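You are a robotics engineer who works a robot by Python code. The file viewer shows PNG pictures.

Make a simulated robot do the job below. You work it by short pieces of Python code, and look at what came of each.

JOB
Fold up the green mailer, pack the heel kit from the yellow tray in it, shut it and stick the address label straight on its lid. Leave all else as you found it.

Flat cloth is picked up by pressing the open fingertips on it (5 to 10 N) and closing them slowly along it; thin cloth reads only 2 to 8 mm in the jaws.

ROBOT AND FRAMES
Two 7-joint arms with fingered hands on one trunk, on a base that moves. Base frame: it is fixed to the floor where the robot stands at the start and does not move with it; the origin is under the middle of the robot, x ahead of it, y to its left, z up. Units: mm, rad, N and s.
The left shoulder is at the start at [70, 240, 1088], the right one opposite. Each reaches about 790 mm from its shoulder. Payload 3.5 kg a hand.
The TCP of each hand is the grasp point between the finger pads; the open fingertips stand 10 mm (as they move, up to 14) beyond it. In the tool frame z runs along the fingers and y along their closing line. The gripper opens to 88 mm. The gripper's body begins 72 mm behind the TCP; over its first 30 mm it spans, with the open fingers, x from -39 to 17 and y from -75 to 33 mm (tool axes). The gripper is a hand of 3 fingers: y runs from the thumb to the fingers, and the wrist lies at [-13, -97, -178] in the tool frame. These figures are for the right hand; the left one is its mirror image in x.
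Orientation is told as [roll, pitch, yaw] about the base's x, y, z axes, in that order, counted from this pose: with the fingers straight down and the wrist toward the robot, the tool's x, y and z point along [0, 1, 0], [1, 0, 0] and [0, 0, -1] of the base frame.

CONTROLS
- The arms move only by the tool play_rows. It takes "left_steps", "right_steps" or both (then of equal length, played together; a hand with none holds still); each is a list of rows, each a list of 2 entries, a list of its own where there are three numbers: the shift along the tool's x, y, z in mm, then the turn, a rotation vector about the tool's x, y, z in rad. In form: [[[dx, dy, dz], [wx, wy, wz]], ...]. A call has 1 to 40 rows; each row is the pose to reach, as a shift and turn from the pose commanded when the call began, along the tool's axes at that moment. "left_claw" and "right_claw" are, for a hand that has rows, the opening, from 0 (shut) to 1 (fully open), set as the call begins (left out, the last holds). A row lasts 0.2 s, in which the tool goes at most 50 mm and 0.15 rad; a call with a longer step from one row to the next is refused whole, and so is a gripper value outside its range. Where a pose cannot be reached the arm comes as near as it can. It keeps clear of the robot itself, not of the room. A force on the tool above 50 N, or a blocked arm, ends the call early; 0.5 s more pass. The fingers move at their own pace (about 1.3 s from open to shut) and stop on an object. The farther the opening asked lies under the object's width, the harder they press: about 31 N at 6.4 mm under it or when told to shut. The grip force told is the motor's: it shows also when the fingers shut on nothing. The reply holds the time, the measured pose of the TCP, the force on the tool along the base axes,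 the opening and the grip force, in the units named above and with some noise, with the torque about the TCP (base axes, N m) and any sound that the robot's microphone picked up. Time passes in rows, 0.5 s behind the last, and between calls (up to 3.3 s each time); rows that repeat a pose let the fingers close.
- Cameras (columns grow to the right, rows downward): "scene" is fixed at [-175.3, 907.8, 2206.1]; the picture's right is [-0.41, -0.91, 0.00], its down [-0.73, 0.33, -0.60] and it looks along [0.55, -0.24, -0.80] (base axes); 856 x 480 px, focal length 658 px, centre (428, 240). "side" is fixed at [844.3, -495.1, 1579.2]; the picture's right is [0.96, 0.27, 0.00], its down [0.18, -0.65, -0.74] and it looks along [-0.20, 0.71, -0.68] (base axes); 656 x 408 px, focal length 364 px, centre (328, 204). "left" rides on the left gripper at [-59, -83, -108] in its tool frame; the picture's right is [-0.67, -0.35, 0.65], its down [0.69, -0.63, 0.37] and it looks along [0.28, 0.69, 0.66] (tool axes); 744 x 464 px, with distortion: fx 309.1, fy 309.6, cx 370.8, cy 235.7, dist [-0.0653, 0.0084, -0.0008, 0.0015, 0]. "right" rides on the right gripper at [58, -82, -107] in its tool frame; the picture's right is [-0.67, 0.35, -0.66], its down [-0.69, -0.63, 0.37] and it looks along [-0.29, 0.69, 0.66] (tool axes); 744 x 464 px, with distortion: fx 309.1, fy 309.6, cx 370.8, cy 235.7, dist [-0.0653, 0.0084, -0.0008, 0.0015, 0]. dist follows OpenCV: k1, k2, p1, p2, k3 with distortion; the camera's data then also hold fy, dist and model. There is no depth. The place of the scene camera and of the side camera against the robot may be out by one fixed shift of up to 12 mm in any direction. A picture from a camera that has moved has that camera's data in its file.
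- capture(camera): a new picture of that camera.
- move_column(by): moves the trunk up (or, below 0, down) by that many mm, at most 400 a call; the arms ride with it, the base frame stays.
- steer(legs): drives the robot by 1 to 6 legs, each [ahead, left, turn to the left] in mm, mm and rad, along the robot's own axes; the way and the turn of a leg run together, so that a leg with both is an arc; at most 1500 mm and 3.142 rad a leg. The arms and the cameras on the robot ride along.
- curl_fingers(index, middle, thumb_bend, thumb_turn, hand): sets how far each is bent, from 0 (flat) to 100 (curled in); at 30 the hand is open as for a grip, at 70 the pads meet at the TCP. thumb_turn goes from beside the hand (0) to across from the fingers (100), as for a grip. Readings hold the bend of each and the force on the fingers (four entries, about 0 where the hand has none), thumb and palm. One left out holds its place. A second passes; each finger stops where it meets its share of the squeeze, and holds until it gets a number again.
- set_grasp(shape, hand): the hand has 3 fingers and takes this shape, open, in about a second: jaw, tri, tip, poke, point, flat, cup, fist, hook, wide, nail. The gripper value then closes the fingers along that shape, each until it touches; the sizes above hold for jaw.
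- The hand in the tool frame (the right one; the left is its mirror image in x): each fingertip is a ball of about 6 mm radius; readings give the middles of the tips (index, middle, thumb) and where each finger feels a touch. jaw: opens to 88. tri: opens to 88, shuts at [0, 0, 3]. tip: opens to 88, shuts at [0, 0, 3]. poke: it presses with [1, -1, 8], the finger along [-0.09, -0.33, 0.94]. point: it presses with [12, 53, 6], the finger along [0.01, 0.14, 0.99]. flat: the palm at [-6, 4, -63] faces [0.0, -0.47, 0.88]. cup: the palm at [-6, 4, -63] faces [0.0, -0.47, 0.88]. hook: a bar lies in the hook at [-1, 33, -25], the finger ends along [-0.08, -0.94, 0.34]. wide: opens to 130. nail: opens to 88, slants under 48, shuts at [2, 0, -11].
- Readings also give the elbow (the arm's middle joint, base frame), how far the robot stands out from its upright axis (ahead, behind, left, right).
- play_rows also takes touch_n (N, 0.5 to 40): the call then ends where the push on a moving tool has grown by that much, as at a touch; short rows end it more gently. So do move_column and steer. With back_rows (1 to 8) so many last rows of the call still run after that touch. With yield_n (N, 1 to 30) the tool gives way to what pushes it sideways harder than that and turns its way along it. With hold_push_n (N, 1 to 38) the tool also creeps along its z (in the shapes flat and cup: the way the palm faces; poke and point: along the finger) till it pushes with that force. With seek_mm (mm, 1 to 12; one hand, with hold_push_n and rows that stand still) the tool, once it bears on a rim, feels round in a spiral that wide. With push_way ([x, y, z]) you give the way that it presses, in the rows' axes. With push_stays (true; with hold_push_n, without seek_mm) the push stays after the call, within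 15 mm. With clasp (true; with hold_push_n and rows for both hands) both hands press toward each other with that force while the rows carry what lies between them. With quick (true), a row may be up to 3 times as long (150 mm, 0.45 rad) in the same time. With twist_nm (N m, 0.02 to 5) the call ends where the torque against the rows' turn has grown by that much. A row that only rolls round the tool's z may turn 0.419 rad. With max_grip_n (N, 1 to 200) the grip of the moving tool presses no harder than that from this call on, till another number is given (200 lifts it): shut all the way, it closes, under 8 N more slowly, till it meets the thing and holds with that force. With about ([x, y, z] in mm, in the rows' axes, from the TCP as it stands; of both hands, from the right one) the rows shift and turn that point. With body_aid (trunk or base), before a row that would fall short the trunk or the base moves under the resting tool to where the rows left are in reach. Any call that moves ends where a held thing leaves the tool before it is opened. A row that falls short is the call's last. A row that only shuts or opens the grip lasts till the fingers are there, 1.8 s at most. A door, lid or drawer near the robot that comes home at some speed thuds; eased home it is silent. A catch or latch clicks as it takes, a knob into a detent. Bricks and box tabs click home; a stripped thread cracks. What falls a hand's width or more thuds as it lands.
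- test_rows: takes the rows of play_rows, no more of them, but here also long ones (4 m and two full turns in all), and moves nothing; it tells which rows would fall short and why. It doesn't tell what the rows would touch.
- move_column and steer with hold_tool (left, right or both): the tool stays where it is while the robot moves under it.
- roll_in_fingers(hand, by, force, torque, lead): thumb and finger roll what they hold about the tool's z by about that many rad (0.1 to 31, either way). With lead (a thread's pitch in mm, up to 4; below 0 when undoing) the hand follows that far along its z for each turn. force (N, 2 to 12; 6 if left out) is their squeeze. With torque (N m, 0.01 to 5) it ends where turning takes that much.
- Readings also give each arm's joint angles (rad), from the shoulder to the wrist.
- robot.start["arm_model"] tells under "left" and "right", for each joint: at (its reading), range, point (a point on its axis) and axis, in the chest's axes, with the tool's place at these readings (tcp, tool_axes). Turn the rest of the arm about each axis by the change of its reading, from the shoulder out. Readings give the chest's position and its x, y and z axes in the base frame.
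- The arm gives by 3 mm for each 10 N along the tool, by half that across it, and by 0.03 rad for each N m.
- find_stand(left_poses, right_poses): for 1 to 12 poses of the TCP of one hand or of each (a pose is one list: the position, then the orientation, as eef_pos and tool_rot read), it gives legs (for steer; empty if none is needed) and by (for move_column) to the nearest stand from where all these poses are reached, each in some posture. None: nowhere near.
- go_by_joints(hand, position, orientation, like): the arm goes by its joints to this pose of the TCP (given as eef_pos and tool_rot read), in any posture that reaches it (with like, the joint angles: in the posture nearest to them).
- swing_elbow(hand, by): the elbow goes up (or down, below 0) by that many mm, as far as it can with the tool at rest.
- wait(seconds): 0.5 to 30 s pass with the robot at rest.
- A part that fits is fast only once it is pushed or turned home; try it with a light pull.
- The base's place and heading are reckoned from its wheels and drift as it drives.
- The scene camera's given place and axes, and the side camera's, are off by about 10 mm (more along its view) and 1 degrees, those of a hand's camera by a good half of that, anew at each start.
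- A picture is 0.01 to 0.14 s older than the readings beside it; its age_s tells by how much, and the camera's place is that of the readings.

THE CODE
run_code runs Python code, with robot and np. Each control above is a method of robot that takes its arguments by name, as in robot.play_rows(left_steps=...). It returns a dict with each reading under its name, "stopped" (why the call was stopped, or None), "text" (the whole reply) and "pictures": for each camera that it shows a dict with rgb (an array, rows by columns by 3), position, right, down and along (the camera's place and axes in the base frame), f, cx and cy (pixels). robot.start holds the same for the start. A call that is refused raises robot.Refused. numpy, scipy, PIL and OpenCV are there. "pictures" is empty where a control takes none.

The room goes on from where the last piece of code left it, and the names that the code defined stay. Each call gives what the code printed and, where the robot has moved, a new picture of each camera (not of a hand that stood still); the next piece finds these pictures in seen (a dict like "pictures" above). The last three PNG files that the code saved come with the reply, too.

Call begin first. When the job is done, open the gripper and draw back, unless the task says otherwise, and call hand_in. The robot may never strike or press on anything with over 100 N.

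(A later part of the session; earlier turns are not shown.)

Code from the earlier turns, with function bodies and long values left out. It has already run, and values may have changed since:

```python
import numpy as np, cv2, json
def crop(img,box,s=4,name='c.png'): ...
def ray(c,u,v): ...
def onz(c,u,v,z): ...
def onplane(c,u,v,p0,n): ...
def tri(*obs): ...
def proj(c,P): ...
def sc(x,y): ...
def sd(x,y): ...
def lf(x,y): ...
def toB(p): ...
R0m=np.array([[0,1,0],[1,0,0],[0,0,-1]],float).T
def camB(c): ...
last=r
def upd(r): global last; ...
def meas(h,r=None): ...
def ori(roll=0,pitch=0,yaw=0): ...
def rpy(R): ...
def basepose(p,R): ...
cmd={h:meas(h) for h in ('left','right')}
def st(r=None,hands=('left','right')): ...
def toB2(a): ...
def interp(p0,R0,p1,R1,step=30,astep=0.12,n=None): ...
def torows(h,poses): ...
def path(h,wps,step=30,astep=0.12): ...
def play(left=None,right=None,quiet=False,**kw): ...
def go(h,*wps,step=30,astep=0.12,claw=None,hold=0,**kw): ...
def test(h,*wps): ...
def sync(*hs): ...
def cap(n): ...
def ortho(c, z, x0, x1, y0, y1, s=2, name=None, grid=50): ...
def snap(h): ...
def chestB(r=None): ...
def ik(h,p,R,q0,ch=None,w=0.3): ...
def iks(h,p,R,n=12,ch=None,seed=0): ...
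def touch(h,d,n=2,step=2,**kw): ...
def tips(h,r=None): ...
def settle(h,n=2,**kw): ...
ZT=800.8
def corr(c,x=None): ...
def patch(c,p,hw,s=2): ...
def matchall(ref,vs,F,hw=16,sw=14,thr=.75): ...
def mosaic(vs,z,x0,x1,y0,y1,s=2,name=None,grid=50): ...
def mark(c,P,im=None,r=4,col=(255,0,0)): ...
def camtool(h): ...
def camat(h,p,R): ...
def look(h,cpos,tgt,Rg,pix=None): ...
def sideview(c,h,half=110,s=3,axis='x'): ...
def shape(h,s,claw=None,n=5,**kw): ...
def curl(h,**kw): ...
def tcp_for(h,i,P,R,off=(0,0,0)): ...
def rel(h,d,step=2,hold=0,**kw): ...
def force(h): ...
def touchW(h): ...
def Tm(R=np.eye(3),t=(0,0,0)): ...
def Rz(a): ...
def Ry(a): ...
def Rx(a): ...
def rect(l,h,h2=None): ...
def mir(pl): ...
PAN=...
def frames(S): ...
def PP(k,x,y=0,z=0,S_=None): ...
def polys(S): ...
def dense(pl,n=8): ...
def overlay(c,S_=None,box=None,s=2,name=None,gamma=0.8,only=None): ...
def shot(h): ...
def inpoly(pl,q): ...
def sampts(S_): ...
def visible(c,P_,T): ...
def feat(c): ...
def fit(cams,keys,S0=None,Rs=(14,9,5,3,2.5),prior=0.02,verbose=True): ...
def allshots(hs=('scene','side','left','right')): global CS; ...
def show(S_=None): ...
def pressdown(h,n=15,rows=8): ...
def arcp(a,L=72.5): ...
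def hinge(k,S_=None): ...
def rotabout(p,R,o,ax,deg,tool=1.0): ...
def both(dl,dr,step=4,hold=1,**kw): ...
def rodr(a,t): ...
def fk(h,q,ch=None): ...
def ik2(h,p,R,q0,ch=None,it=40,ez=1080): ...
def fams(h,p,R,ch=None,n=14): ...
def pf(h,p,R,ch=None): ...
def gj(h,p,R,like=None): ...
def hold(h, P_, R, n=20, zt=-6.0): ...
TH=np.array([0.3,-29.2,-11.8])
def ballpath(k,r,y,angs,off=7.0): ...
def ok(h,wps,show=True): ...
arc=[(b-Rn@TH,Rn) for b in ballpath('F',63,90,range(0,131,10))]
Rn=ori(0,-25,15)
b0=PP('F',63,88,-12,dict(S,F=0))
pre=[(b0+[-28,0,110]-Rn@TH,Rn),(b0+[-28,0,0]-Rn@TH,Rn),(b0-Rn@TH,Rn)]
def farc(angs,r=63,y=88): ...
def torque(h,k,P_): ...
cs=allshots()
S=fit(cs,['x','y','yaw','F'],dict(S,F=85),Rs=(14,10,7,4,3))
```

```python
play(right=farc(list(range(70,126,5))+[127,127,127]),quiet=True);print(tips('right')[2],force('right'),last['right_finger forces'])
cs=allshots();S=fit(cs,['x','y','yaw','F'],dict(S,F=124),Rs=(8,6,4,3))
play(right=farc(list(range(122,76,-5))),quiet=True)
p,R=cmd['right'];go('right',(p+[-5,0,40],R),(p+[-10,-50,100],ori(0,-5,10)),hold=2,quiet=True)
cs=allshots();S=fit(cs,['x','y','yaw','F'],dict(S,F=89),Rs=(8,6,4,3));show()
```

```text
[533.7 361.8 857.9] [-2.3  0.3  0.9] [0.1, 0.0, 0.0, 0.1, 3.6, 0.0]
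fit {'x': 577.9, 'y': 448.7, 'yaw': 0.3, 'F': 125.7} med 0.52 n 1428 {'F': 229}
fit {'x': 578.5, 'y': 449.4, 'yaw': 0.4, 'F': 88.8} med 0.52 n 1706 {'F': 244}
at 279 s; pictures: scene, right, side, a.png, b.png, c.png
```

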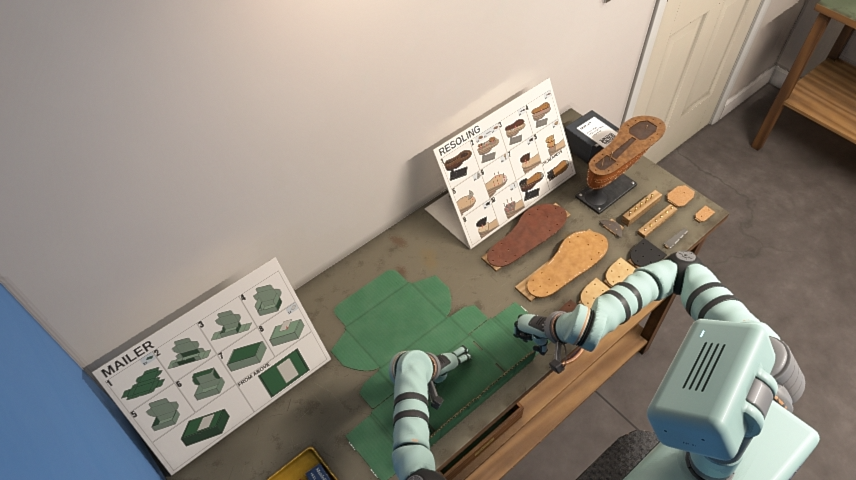

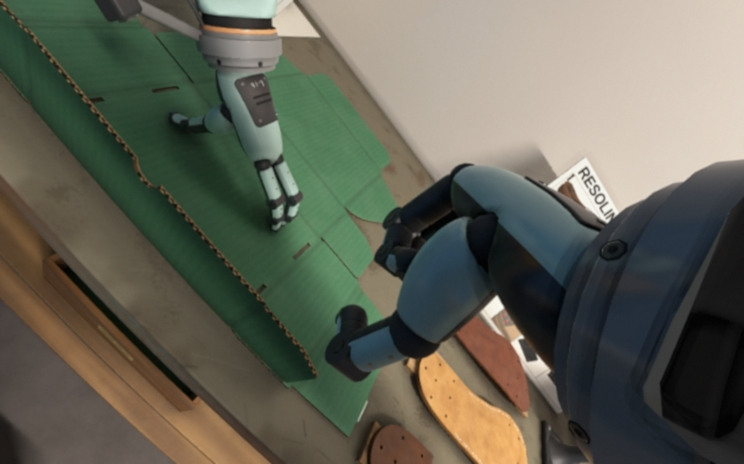

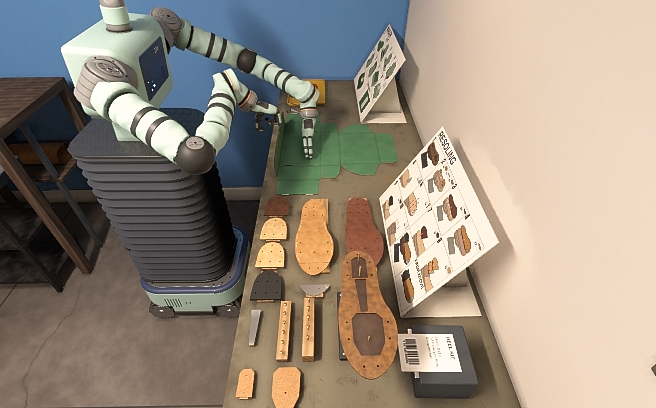

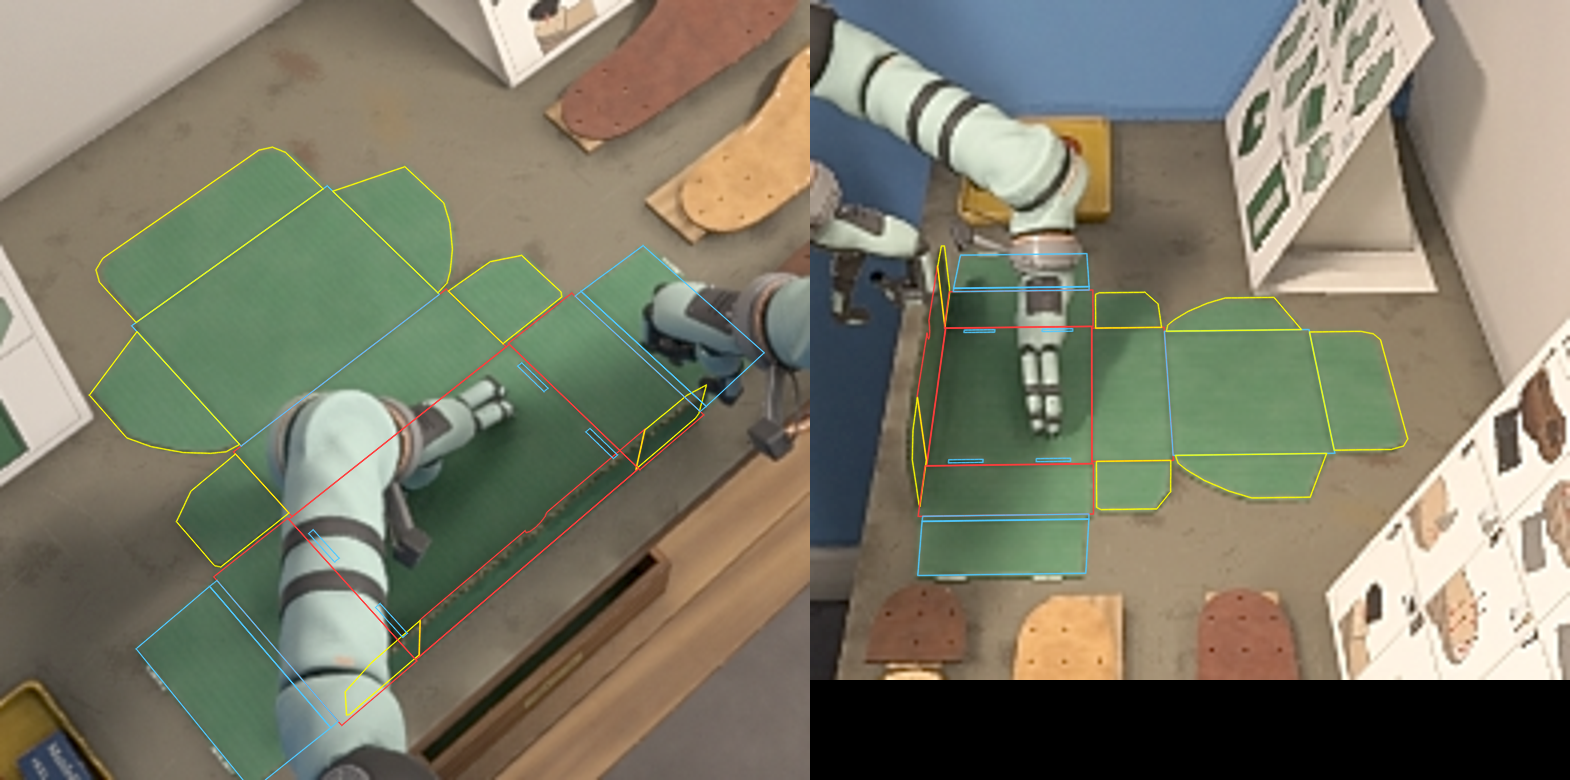

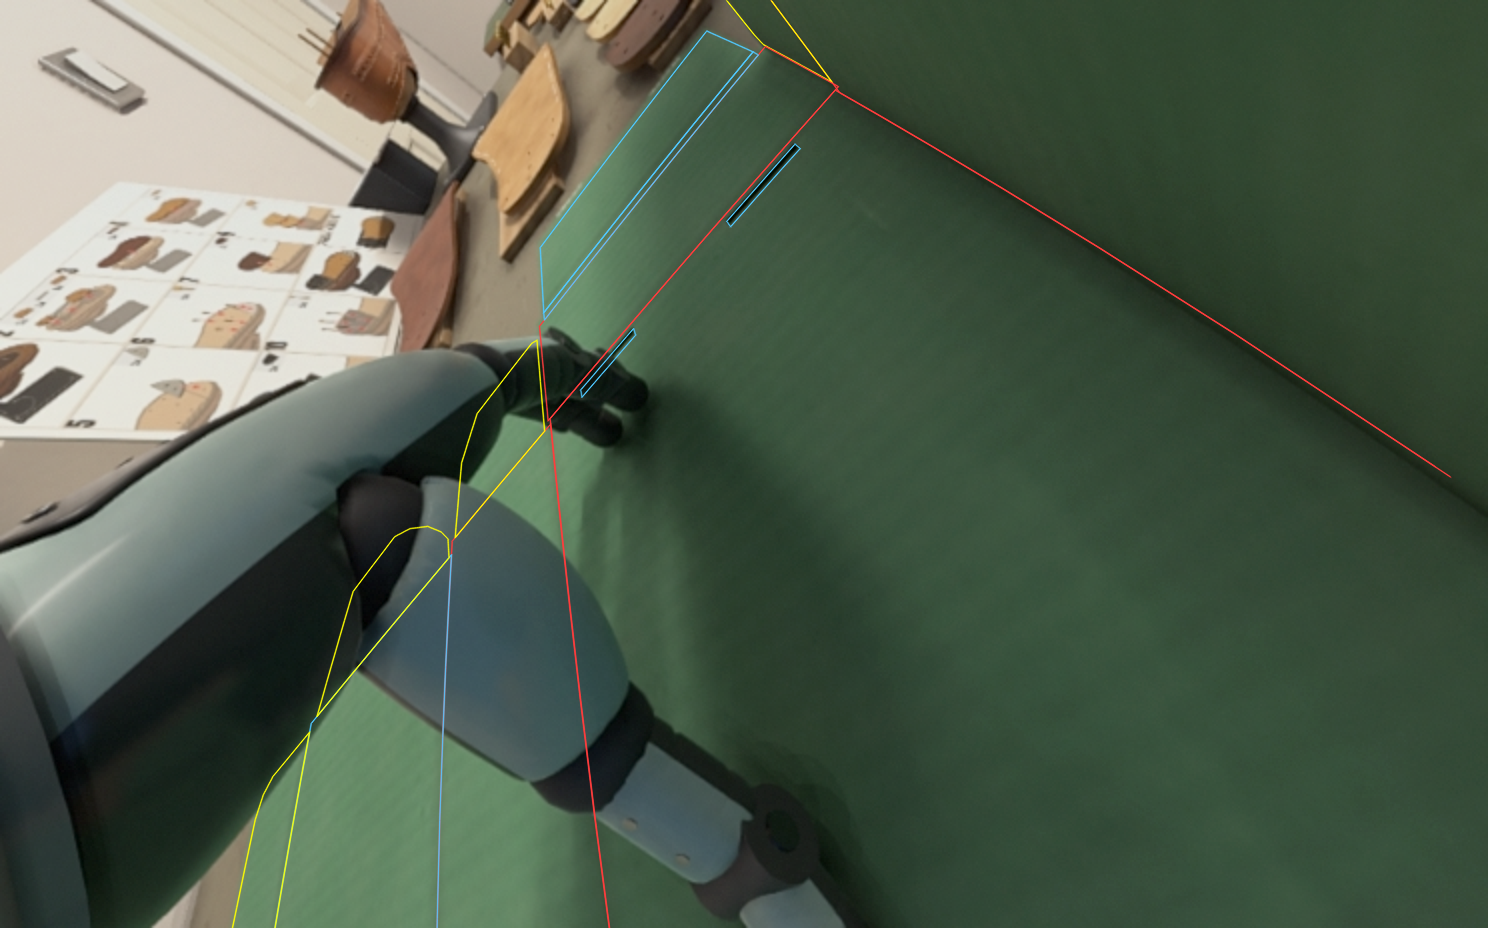

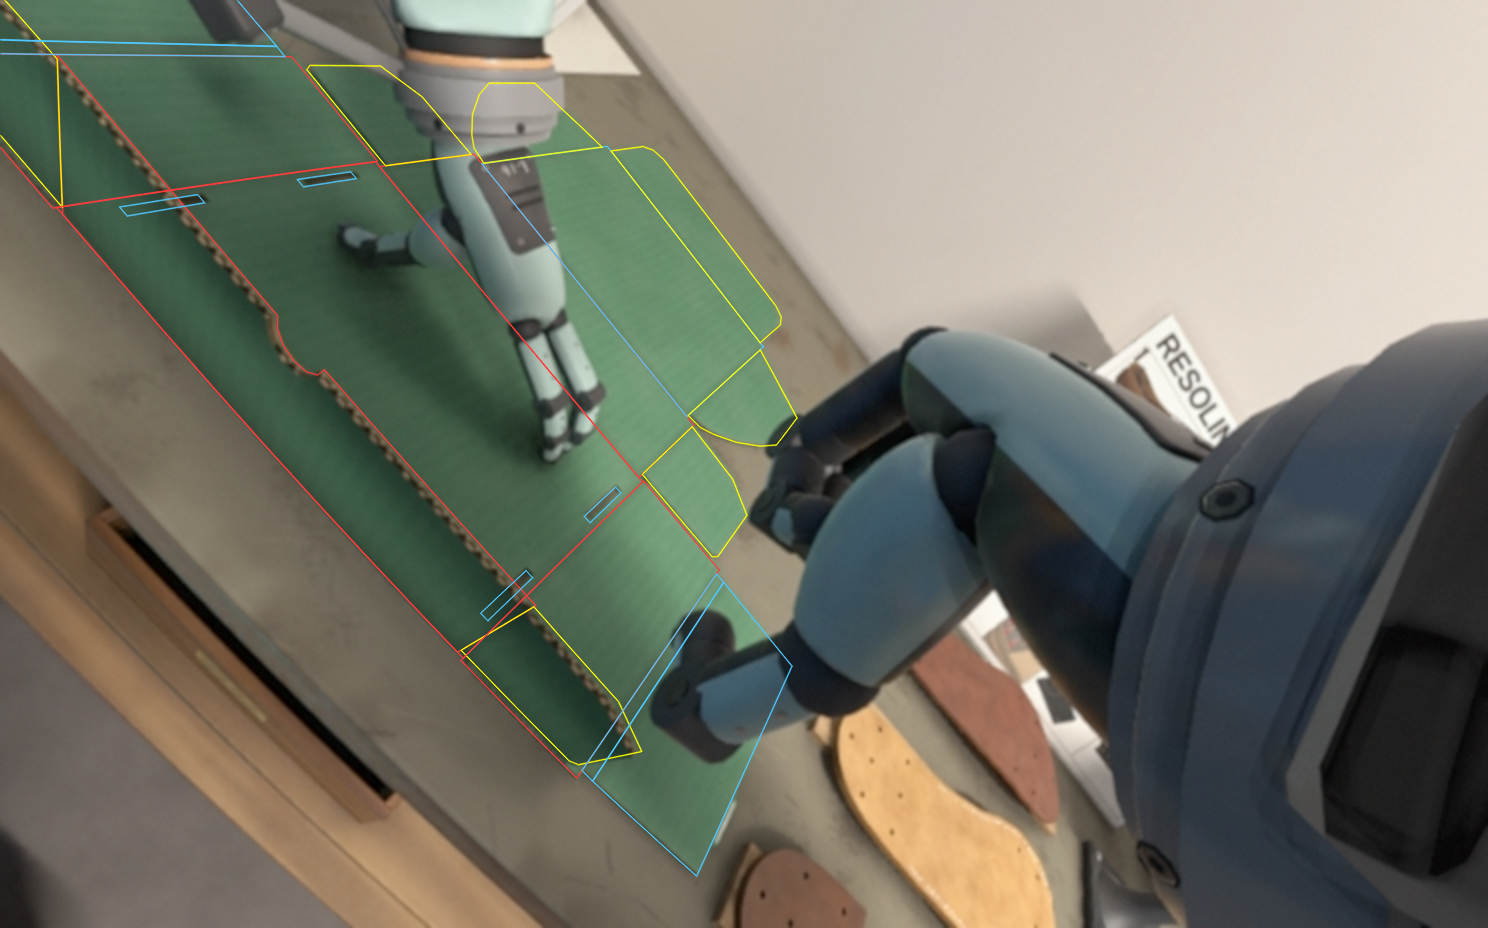

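```python
FING={'open':[(44,-30),(50,-10),(49.4,2.2)],'half':[(43,-28),(38,-6),(28,3)],'j3':[(34,-27),(28,-6),(19,3)],'shut':[(16,-28),(8,-7),(0,2.5)],'nail':[(51,-35),(42,-15),(27.5,-11)],
 'curl':[(27,-24),(3,-25),(-3,-39)],'point':[(51,-33),(57,-10),(53,1)],'flat':[(64,-47),(79,-31),(86,-19)],'wide':[(61,-46),(72,-24),(71,-12)],'hook':[(56,-38),(44,-14),(30,-10)]}
THB={'open':[(0,-38,-43),(0,-47,-14),(0,-50,1.5)],'half':[(0,-37,-43),(0,-36,-13),(0,-28.5,2.3)],'j3':[(0,-31,-42),(0,-26,-12),(0,-19,2.5)],'shut':[(0,-22,-40),(0,-8,-14),(0,-6,2)],'nail':[(0,-38,-43),(0,-46,-15),(0,-29,-11.8)],
 'poke':[(3,-39,-42),(4,-18,-21),(5,-3,-35)],'wide':[(0,-38,-43),(0,-57,-21),(0,-71,-12)],'point':[(6,-15,-42),(10,10,-20),(15,28,-21)],'flat':[(36,8,-62),(38,34,-48),(33,50,-38)]}
def handmodel(h,idx,mid,th):
    L=[]
    def seg(a,b,r1,r2,nm,step=5):
        a=np.array(a,float);b=np.array(b,float);n=int(np.linalg.norm(b-a)/step)+2
        for t in np.linspace(0,1,n): L.append((*(a+(b-a)*t),r1+(r2-r1)*t,nm))
    for nm,x0,x1,f in(('idx',9,4,idx),('mid',-9,-9,mid)):
        J=[(x0,27.5,-68)]+[(x0+(x1-x0)*k,*j) for k,j in zip((.5,.8,1),FING[f] if isinstance(f,str) else f)]
        seg(J[0],J[1],7.5,7,nm);seg(J[1],J[2],6.5,6.5,nm);seg(J[2],J[3],6.2,6,nm+'tip',4)
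    T=THB[th] if isinstance(th,str) else th
    seg((4,-25,-82),np.array(T[0])*.75+np.array((4,-25,-82))*.25,13,13,'thm');seg(T[0],T[1],8,7,'th');seg(T[1],T[2],6.5,6,'thtip',4)
    for x in(-13,0,9): seg((x,22,-70),(x-3,-45,-103),9,13,'palm',7)
    for a in np.linspace(0,2*np.pi,12,endpoint=False):
        L.append((-13+21*np.cos(a),-55+17*np.sin(a),-121-13*np.sin(a),12,'flange'))
    seg((-13,-75,-148),(-13,-97,-178),33,43,'wrist',10)
    seg((15,-72,-138),(58,-86,-113),7,8,'cam');L.append((60,-86,-112,18,'cam'))
    P_=np.array([l[:4] for l in L],float)
    if h=='left': P_[:,0]*=-1
    return P_,np.array([l[4] for l in L])
def polydist(pl,q):
    pl=np.array(pl,float);a=pl;b=np.roll(pl,-1,0);d=b-a
    t=np.clip(((q[:,None,:2]-a)*d).sum(2)/(d*d).sum(1),0,1);e=np.linalg.norm(q[:,None,:2]-(a+t[...,None]*d),axis=2).min(1)
    e[inpoly(pl,q[:,:2])]=0
    return np.hypot(e,q[:,2]+0.7)-1
def clear(hm,p,R,S_,skip=(),lim=6):
    P_,nm=hm;W=p+P_[:,:3]@R.T;T=frames(S_);out={}
    for k in PAN:
        q=(W-T[k][:3,3])@T[k][:3,:3];d=polydist(PAN[k][3],q)-P_[:,3]
        for n in set(nm[d<lim]):
            if n not in skip and (n,k) not in skip: out[str(n)+'/'+k]=round(float(d[nm==n].min()),1)
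    d=np.where(W[:,0]>458,W[:,2]-ZT,np.hypot(458-W[:,0],np.maximum(W[:,2]-ZT,0)))-P_[:,3]
    for n in set(nm[d<lim]):
        if n not in skip: out[str(n)+'/table']=round(float(d[nm==n].min()),1)
    return out
def hh(hm1,p1,R1,hm2,p2,R2):
    A=p1+hm1[0][:,:3]@R1.T;B=p2+hm2[0][:,:3]@R2.T
    d=np.linalg.norm(A[:,None]-B[None],axis=2)-hm1[0][:,3][:,None]-hm2[0][:,3][None];i,j=np.unravel_index(d.argmin(),d.shape)
    return round(float(d.min()),1),str(hm1[1][i]),str(hm2[1][j])
def drawhand(c,hm,p,R,im):
    W=p+hm[0][:,:3]@R.T;z=(W-c['position'])@c['along']
    for (u,v),r_,zz in zip(proj(c,W),hm[0][:,3],z):
        if zz>20 and abs(u)<3000 and abs(v)<3000: cv2.circle(im,(int(u),int(v)),int(r_*c['f']/zz),(255,0,0),1)
    return im
im=drawhand(CS['right'],handmodel('left','wide','wide','wide'),*meas('left'),CS['right']['rgb'].copy());crop(im,(80,0,420,260),3,'a.png')
# plan: thumb hook under the right wing
hmT=handmodel('right','flat','flat','nail')
S2=dict(S,x=558,y=455)
def backstate(S0,t):
    f=min(t/35,1);return dict(S0,B=t,lid=11*f,WR=18*f)
for yaw0,pit,w,s_ in((60,-25,36,42),(80,-25,40,48)):
  print('---',yaw0,pit)
  q=np.array(last['right_joint angles'])
  for t in (5,30,60,90,110,125):
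    Sx=backstate(S2,t);b=PP('WR',w,s_,-8,Sx);R=Ry(-min(t*.7,70))@ori(0,pit,yaw0);p=b-R@TH
    q,e,mg,el=ik2('right',p,R,q)
    print(t,b,rpy(R),round(e),round(mg,2),el,clear(hmT,p,R,Sx,skip=('thtip',)))
```

```text
--- 60 -25
5 [749.  314.4 807.1] [ -3.4 -26.7  61.5] 55 0.4 [ 406.1  161.6 1094. ] {'th/WR': -1.3, 'th/table': -5.4}
30 [728.2 313.8 867.1] [-21.9 -33.8  70.9] 0 0.76 [ 397.1   90.6 1088.2] {'th/WR': -1.1}
60 [680.4 313.5 906.7] [-47.4 -38.1  86.1] 0 1.1 [ 344.6   17.2 1037.8] {'th/WR': -2.2}
90 [621.8 313.1 916.3] [-73.9 -36.6 102.3] 0 0.94 [ 336.7  -11.5 1056.5] {'midtip/lid': 3.9, 'th/WR': -3.4}
110 [583.5 312.8 905.5] [-82.2 -34.8 107.1] 0 0.87 [ 337.8  -13.7 1061.5] {'cam/FR': -8.7, 'idx/lid': 4.1, 'mid/lid': -5.2, 'midtip/lid': -7.0, 'idxtip/lid': -5.5, 'th/WR': -5.3, 'thm/WR': 2.6}
125 [558.5 312.6 889.1] [-82.2 -34.8 107.1] 0 0.83 [ 334.4  -14.8 1056.8] {'cam/FR': 5.3, 'idx/lid': -7.1, 'mid/lid': -7.5, 'idxtip/lid': 0.7, 'thm/WR': -3.3, 'palm/WR': -4.1, 'th/WR': -7.4, 'mid/WR': -3.7, 'cam/table': 0.4}
--- 80 -25
5 [754.9 310.5 807.9] [ -3.8 -25.6  81.6] 97 0.34 [ 408.6  168.3 1102.8] {'th/WR': -3.2, 'th/table': -4.2}
30 [732.2 309.9 871.7] [-23.3 -26.8  90.3] 10 0.37 [ 404.7  136.7 1091. ] {'th/WR': -2.8}
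60 [681.2 309.7 912.8] [-46.5 -24.8 100.5] 0 1.15 [ 369.    19.2 1083.8] {'th/WR': -3.3, 'thm/WR': 5.1}
90 [619.5 309.3 921.9] [-68.5 -19.4 108.9] 0 0.9 [ 311.9  -23.8 1033.6] {'th/WR': -4.7, 'thm/WR': 2.0}
110 [579.4 308.9 910. ] [-75.4 -17.  111. ] 0 0.77 [ 284.1  -36.8 1015.5] {'th/WR': -6.8, 'thm/WR': -2.7}
125 [553.3 308.7 892.3] [-75.4 -17.  111. ] 0 0.72 [ 297.4  -45.7 1042.7] {'mid/lid': 0.5, 'midtip/lid': -4.1, 'th/WR': -7.8, 'palm/WR': -4.7, 'thm/WR': -9.8}
at 279 s; pictures: a.png
```

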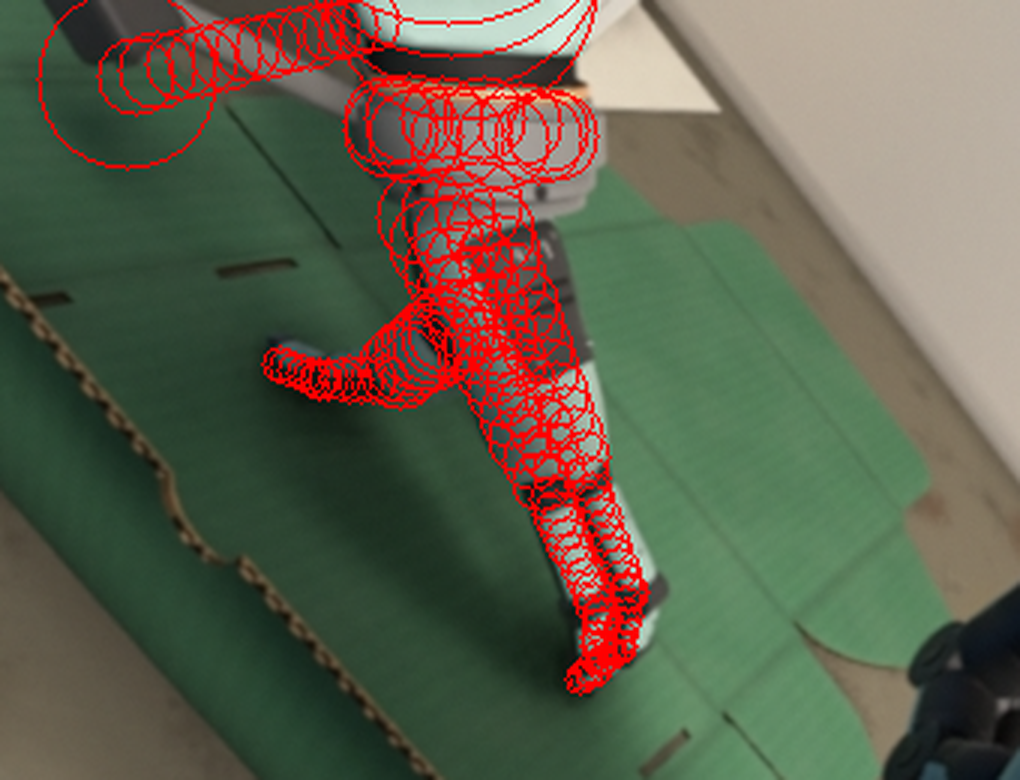

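```python
def handmodel(h,idx,mid,th):
    L=[]
    def seg(a,b,r1,r2,nm,step=5):
        a=np.array(a,float);b=np.array(b,float);n=int(np.linalg.norm(b-a)/step)+2
        for t in np.linspace(0,1,n): L.append((*(a+(b-a)*t),r1+(r2-r1)*t,nm))
    for nm,x0,x1,f in(('idx',4,(11.5 if idx in('point','flat') else 1.5 if idx in('nail','shut') else 4.5),idx),('mid',-14,-9,mid)):
        J=[(x0,27.5,-68)]+[(x0+(x1-x0)*k,*j) for k,j in zip((.5,.8,1),FING[f] if isinstance(f,str) else f)]
        seg(J[0],J[1],7.5,7,nm);seg(J[1],J[2],6.5,6.5,nm);seg(J[2],J[3],6.2,6,nm+'tip',4)
    T=THB[th] if isinstance(th,str) else th
    seg((0,-25,-82),np.array(T[0])*.75+np.array((0,-25,-82))*.25,13,13,'thm');seg(T[0],T[1],8,7,'th');seg(T[1],T[2],6.5,6,'thtip',4)
    for x in(-14,-5,4): seg((x,22,-70),(x-5,-45,-103),9,12,'palm',7)
    for a in np.linspace(0,2*np.pi,12,endpoint=False):
        L.append((-14+21*np.cos(a),-55+17*np.sin(a),-121-13*np.sin(a),12,'flange'))
    seg((-13,-75,-148),(-13,-97,-178),33,43,'wrist',10)
    seg((12,-66,-130),(62,-92,-122),7,8,'cam');L.append((63,-92,-117,18,'cam'))
    P_=np.array([l[:4] for l in L],float)
    if h=='left': P_[:,0]*=-1
    return P_,np.array([l[4] for l in L])
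def mincl(hm,p,R,S_,skip=(),T=None):
    P_,nm=hm;W=p+P_[:,:3]@R.T;T=T or frames(S_);m=~np.isin(nm,[s for s in skip if isinstance(s,str)]);W=W[m];r_=P_[m,3]
    d=[(polydist(PAN[k][3],(W-T[k][:3,3])@T[k][:3,:3])-r_).min() for k in PAN]
    return min(min(d),(np.where(W[:,0]>458,W[:,2]-ZT,np.hypot(458-W[:,0],np.maximum(W[:,2]-ZT,0)))-r_).min())
cp,cR=chestB();ch2=(cp+[60,0,-60],cR)
import itertools
def back2(S0,t): return dict(S0,B=t,lid=8.,WR=3.)
best=[]
for fi,tipn in (('j3',(4.5,19,3)),('half',(4.5,28,3))):
  hm=handmodel('right',fi,'curl','open')
  for gam,rho,lx,ly in itertools.product((0,15,30),(70,85),(16,24),(-100,-112)):
    cl=[]
    for t,beta in ((50,-25),(90,-15),(127,5)):
        Sx=back2(S2,t);R=Ry(-beta)@Rz(gam)@Rx(rho)@R0m;p=PP('lid',lx,ly,-8,Sx)-R@np.array(tipn)
        cl.append(mincl(hm,p,R,Sx,skip=('idxtip',)))
    best.append((round(min(cl),1),fi,gam,rho,lx,ly,np.round(cl,1).tolist()))
best.sort(key=lambda b:-b[0])
for b in best[:10]: print(b)
```

```text
(np.float64(7.2), 'j3', 30, 70, 16, -112, [9.2, 8.0, 7.2])
(np.float64(4.6), 'half', 30, 70, 16, -112, [7.9, 6.2, 4.6])
(np.float64(2.8), 'j3', 30, 70, 24, -112, [5.6, 3.9, 2.8])
(np.float64(2.1), 'j3', 30, 85, 24, -112, [8.2, 4.2, 2.1])
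(np.float64(1.8), 'half', 30, 85, 24, -112, [7.5, 3.8, 1.8])
(np.float64(0.3), 'j3', 15, 70, 16, -112, [5.4, 2.2, 0.3])
(np.float64(0.3), 'j3', 30, 85, 16, -112, [5.1, 1.9, 0.3])
(np.float64(0.1), 'j3', 30, 70, 16, -100, [4.0, 2.1, 0.1])
(np.float64(-0.3), 'j3', 30, 85, 16, -100, [4.8, 1.3, -0.3])
(np.float64(-0.3), 'half', 15, 70, 16, -112, [5.7, 2.5, -0.3])
at 279 s; pictures: none, as the robot has not moved
```

```python
hm=handmodel('right','j3','curl','open');tipn=np.array((4.5,19,3))
for gam,rho,lx,ly in ((30,70,16,-110),(40,65,18,-102),(40,60,18,-102)):
    q=np.array([1.1,.8,-1.2,1.6,1.5,.5,0.]);print(gam,rho)
    for t,beta in ((45,-30),(70,-22),(90,-12),(110,0),(127,10)):
        Sx=back2(S2,t);R=Ry(-beta)@Rz(gam)@Rx(rho)@R0m;p=PP('lid',lx,ly,-8,Sx)-R@tipn
        q,e,mg,el=ik2('right',p,R,q,ch2);print('  ',t,p,rpy(R),round(e),round(mg,2),np.round(q,2).tolist(),el,round(mincl(hm,p,R,Sx,skip=('idxtip',)),1))
Sx=dict(S2,B=130,lid=10,WR=3);best=[]
for shp,args,tipn in (('flat',('flat','flat','flat'),(0,86,-19)),('poke',('shut','curl','poke'),(-1.5,0,2.5)),('point',('point','curl','point'),(-11.5,53,1))):
  hm=handmodel('left',*args)
  for bx,by,yaw,pit,rol in itertools.product((-35,-20),(40,70),(-90,-75),(0,-15,-30),(0,15)):
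    R=Ry(-rol)@ori(0,pit,yaw);p=PP('base',bx,by,6.5,Sx)-R@np.array(tipn)
    best.append((round(mincl(hm,p,R,Sx,skip=('idxtip','midtip')),1),shp,bx,by,yaw,pit,rol))
best.sort(key=lambda b:-b[0])
for b in best[:22]: print(b)
```

```text
30 70
   45 [687.1 332.8 866.5] [86.1 25.7 33.7] 0 0.42 [1.38, 0.52, -1.91, 0.6, -0.06, 1.43, 2.58] [ 464.5   97.3 1046.9] 8.2
   70 [654.9 332.6 887.6] [81.4 18.9 31.9] 0 0.51 [1.45, 0.76, -1.87, 1.08, 0.05, 1.09, 2.49] [ 455.7   38.7 1090.9] 7.5
   90 [624.1 332.3 892.5] [76.1 10.4 30.6] 0 0.69 [1.44, 0.89, -1.83, 1.35, 0.14, 0.88, 2.31] [ 440.3    4.3 1104.6] 7.0
   110 [593.2 332.1 885.9] [70.  0. 30.] 0 0.84 [1.35, 0.99, -1.73, 1.55, 0.2, 0.68, 2.08] [ 419.6  -25.8 1095.9] 6.6
   127 [569.6 331.9 872.2] [65.  -8.6 30.4] 0 0.84 [1.23, 1.04, -1.63, 1.67, 0.25, 0.57, 1.84] [ 401.5  -44.1 1077.2] 6.3
40 65
   45 [690.7 338.3 867.1] [85.4 22.5 44.1] 20 0.14 [1.34, 0.32, -1.75, 0.18, -0.43, 1.82, 2.43] [ 461.1  154.  1019.6] 6.3
   70 [657.9 338.1 888.9] [79.6 16.7 42.1] 237 0.0 [1.31, -0.06, -1.7, 0.03, -1.33, 2.86, 1.49] [426.5 259.2 989.7] 5.9
   90 [626.5 337.9 894.3] [72.8  9.2 40.6] 288 0.0 [1.25, -0.06, -1.7, 0.03, -1.63, 2.86, 0.7] [419.3 256.  975. ] 5.6
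   110 [594.9 337.6 888.1] [65.  0. 40.] 325 0.0 [1.19, -0.03, -1.79, 0.03, -1.71, 2.86, 0.2] [415.7 239.7 959.7] 3.3
   127 [570.8 337.4 874.5] [58.5 -7.6 40.4] 350 0.0 [1.14, 0.03, -1.87, 0.03, -1.74, 2.86, -0.16] [413.4 218.5 947. ] 1.3
40 60
   45 [691.1 338.2 867.4] [80.4 22.5 44.1] 23 0.09 [1.37, 0.29, -1.83, 0.12, -0.43, 1.87, 2.38] [ 462.4  165.1 1023.6] 3.0
   70 [658.2 337.9 889.3] [74.6 16.7 42.1] 249 0.0 [1.29, -0.06, -1.76, 0.03, -1.39, 2.86, 1.32] [424.  257.6 983.9] 2.5
   90 [626.7 337.7 894.7] [67.8  9.2 40.6] 299 0.0 [1.26, -0.07, -1.75, 0.03, -1.66, 2.86, 0.64] [419.4 257.  975.8] 2.6
   110 [595.  337.4 888.5] [60. -0. 40.] 339 0.0 [1.2, -0.02, -1.84, 0.03, -1.74, 2.86, 0.12] [416.2 239.1 960.1] 0.7
   127 [570.8 337.3 874.9] [53.5 -7.6 40.4] 366 0.0 [1.15, 0.04, -1.92, 0.03, -1.76, 2.86, -0.24] [414.7 215.5 947.7] -1.1
(np.float64(9.2), 'flat', -20, 40, -90, -15, 0)
(np.float64(9.2), 'flat', -20, 70, -90, -15, 0)
(np.float64(8.4), 'point', -35, 70, -75, -15, 0)
(np.float64(5.3), 'point', -20, 70, -75, -15, 15)
(np.float64(2.6), 'point', -35, 70, -90, -15, 15)
(np.float64(2.1), 'point', -20, 70, -75, -15, 0)
(np.float64(1.9), 'flat', -20, 70, -90, 0, 0)
(np.float64(1.4), 'flat', -20, 70, -90, 0, 15)
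(np.float64(0.4), 'flat', -20, 40, -90, -15, 15)
(np.float64(0.4), 'flat', -20, 70, -90, -15, 15)
(np.float64(-1.1), 'point', -35, 70, -75, -15, 15)
(np.float64(-2.7), 'poke', -20, 70, -75, -30, 15)
(np.float64(-2.7), 'point', -35, 70, -90, -15, 0)
(np.float64(-3.6), 'point', -35, 40, -90, -30, 15)
(np.float64(-3.6), 'point', -35, 70, -90, -30, 15)
(np.float64(-3.6), 'point', -20, 40, -90, -30, 15)
(np.float64(-3.6), 'point', -20, 70, -90, -30, 15)
(np.float64(-4.1), 'point', -35, 40, -90, -30, 0)
(np.float64(-4.1), 'point', -35, 40, -75, -30, 0)
(np.float64(-4.1), 'point', -35, 70, -90, -30, 0)
(np.float64(-4.1), 'point', -35, 70, -75, -30, 0)
(np.float64(-4.1), 'point', -20, 40, -90, -30, 0)
at 279 s; pictures: none, as the robot has not moved
```

```python
sync('left');rel('left',[0,0,15],step=5,quiet=True);go('left',([580,500,990],ori(0,0,-60)),quiet=True)
go('right',([510,250,990],ori(0,-5,20)),quiet=True)
r=upd(robot.move_column(by=-50));sync()
r=upd(robot.steer(legs=[[55,0,0]]));sync();st()
shape('left','jaw',0.45)
go('left',([520,520,950],ori(0,0,-10)),hold=2)
cs=allshots()
for k in CS: fit([CS[k]],['x','y','yaw'],S,Rs=(10,7,4,3))
S=fit([CS['left'],CS['right']],['x','y','yaw','F'],S,Rs=(10,7,4,3))
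```

```text
t=285.5 stopped=None robotB [110.3 397.7  -0.1] out [576.0, 249.0, 496.0, 532.0] trunk [-205.0, 249.0]
  left p [632.8 500.1 938.6] rpy [ -0.3   0.  -60. ] F [-0.2 -0.  -0.3] open 129.8 gf 0.0 ff [0.0, 0.1, 0.1, 0.0, 0.0, 0.0] elb [ 421.6  825.3 1101.1]
  right p [564.7 252.7 940.5] rpy [ 0.1 -4.9 19.8] F [-0.2  0.5 -0.5] open 20.3 gf 0.0 ff [0.0, 0.1, 0.0, 0.0, 0.1, 0.1] elb [ 384.1  -72.3 1078. ]
t=291.1 stopped=None robotB [110.  397.7  -0.1] out [490.0, 249.0, 507.0, 532.0] trunk [-205.0, 249.0]
  left p [519.5 519.6 952. ] rpy [ -0.1  -0.3 -10. ] F [-0.4  0.3  1.1] open 40.5 gf 0.1 ff [0.1, 0.0, 0.0, 0.0, 0.0, 0.0] elb [ 409.4  840.2 1142.8]
  >> left joints allow a turn about the tool's z of: [2.443, -0.524]
fit {'x': 578.3, 'y': 449.2, 'yaw': 0.2} med 0.46 n 473 {}
fit {'x': 575.9, 'y': 448.8, 'yaw': 0.7} med 0.6 n 600 {}
fit {'x': 577.3, 'y': 449.3, 'yaw': 0.4} med 0.44 n 389 {}
fit {'x': 578.6, 'y': 450.9, 'yaw': 0.3} med 0.44 n 340 {}
fit {'x': 578.3, 'y': 450.1, 'yaw': 0.4, 'F': 88.0} med 0.57 n 757 {'F': 113}
at 291 s; pictures: scene, right, left, side
```

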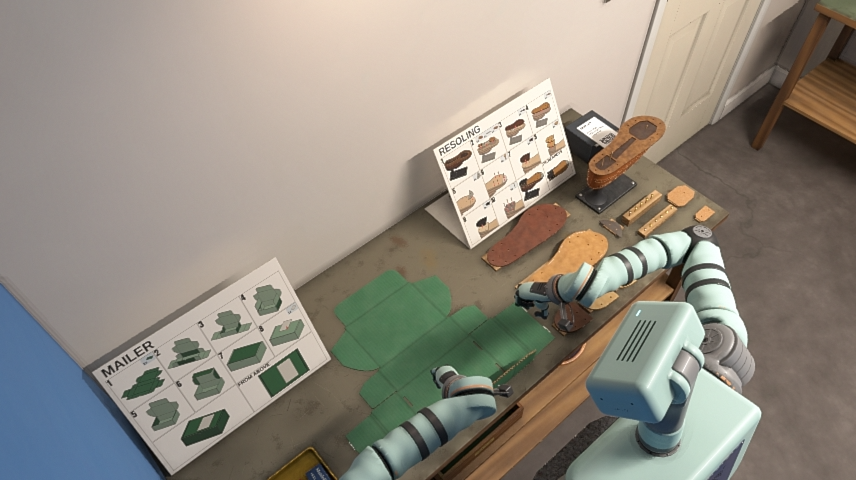

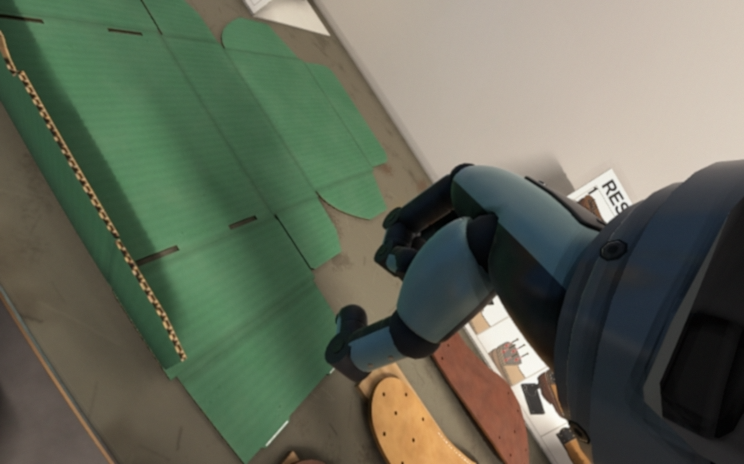

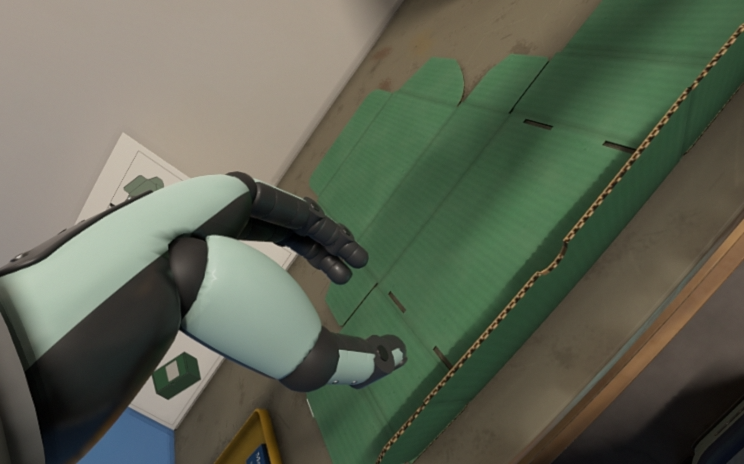

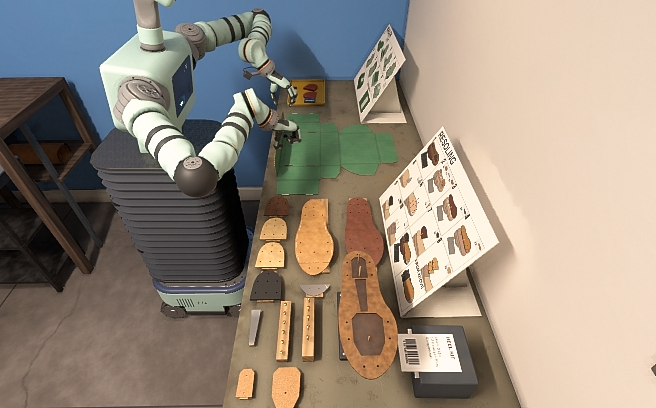

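```python
g=PP('F',58,65,-1);print(g)
Rg=ori(0,0,S['yaw'])
w=[(g+[0,0,60],Rg),(g,Rg),(g+[-20,4,0],Rg),(g+[-20,4,65],Rg)]
assert ok('left',w)
go('left',w[0],quiet=True);go('left',w[1],step=10,hold=1,touch_n=3)
settle('left',5,left_claw=0.0,max_grip_n=14);st(hands=['left']);print(last['left_fingertips'])
go('left',(g+[0,0,3],Rg),(g+[-20,4,6],Rg),(g+[-20,4,62],Rg),step=7,hold=2)
shape('right','nail',0.5);curl('right',index=0,middle=0);print(last['right_fingertips'])
cs=allshots()
S1=dict(S,x=S['x']-20,y=S['y']+4,z=802+42,pitch=9,roll=-4,F=95,B=3,lid=3)
S1=fit(cs,['x','y','z','yaw','pitch','roll','F','B','lid','L','R'],S1,Rs=(25,18,12,8,5,3));show(S1)
```

```text
[501.5 384.6 860.1]
t=295.9 stopped=None robotB [110.  397.7  -0.1] out [490.0, 249.0, 341.0, 532.0] trunk [-205.0, 249.0]
  left p [502.3 383.7 861.2] rpy [ 0.2 -0.2  0.2] F [ 0.2  0.1 -0.7] open 40.0 gf 0.0 ff [0.0, 0.1, 0.0, 0.0, 0.0, 0.0] elb [ 487.2  668.9 1092.1]
  >> left joints allow a turn about the tool's z of: [3.665, -0.175]
t=298.7 stopped=None robotB [110.  397.7  -0.1] out [490.0, 249.0, 341.0, 532.0] trunk [-205.0, 249.0]
  left p [502.4 383.8 861.3] rpy [ 0.1 -0.3  0.2] F [0.6 0.1 0.9] open 0.1 gf 14.0 ff [8.4, 4.3, 0.0, 0.0, 12.3, 0.0] elb [ 487.2  668.9 1092.1]
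  >> left joints allow a turn about the tool's z of: [3.665, -0.175]
[[-4.9, 3.8, 3.4], [7.7, 3.5, 3.6], [-0.7, -6.2, 1.7]]
t=301.8 stopped=None robotB [110.  397.7  -0.1] out [490.0, 249.0, 337.0, 532.0] trunk [-205.0, 249.0]
  left p [481.2 387.4 922.5] rpy [ 0.1 -0.2  0.2] F [-0.4  0.  -0.5] open 0.0 gf 13.9 ff [8.2, 4.1, 0.0, 0.0, 12.2, 0.0] elb [ 495.3  661.4 1151.5]
  >> left joints allow a turn about the tool's z of: [3.316, -0.175]
[[8.3, 64.8, -11.9], [-7.2, 23.7, -7.0], [0.2, -29.1, -10.6]]
fit {'x': 552.4, 'y': 445.8, 'z': 846.9, 'yaw': -0.9, 'pitch': 6.8, 'roll': -4.5, 'F': 86.9, 'B': 0.1, 'lid': 0.6, 'L': 0.6, 'R': 0.9} med 0.5 n 1629 {'F': 132, 'B': 129, 'lid': 154, 'L': 37, 'R': 124}
at 307 s; pictures: scene, right, left, side, a.png, b.png, c.png
```

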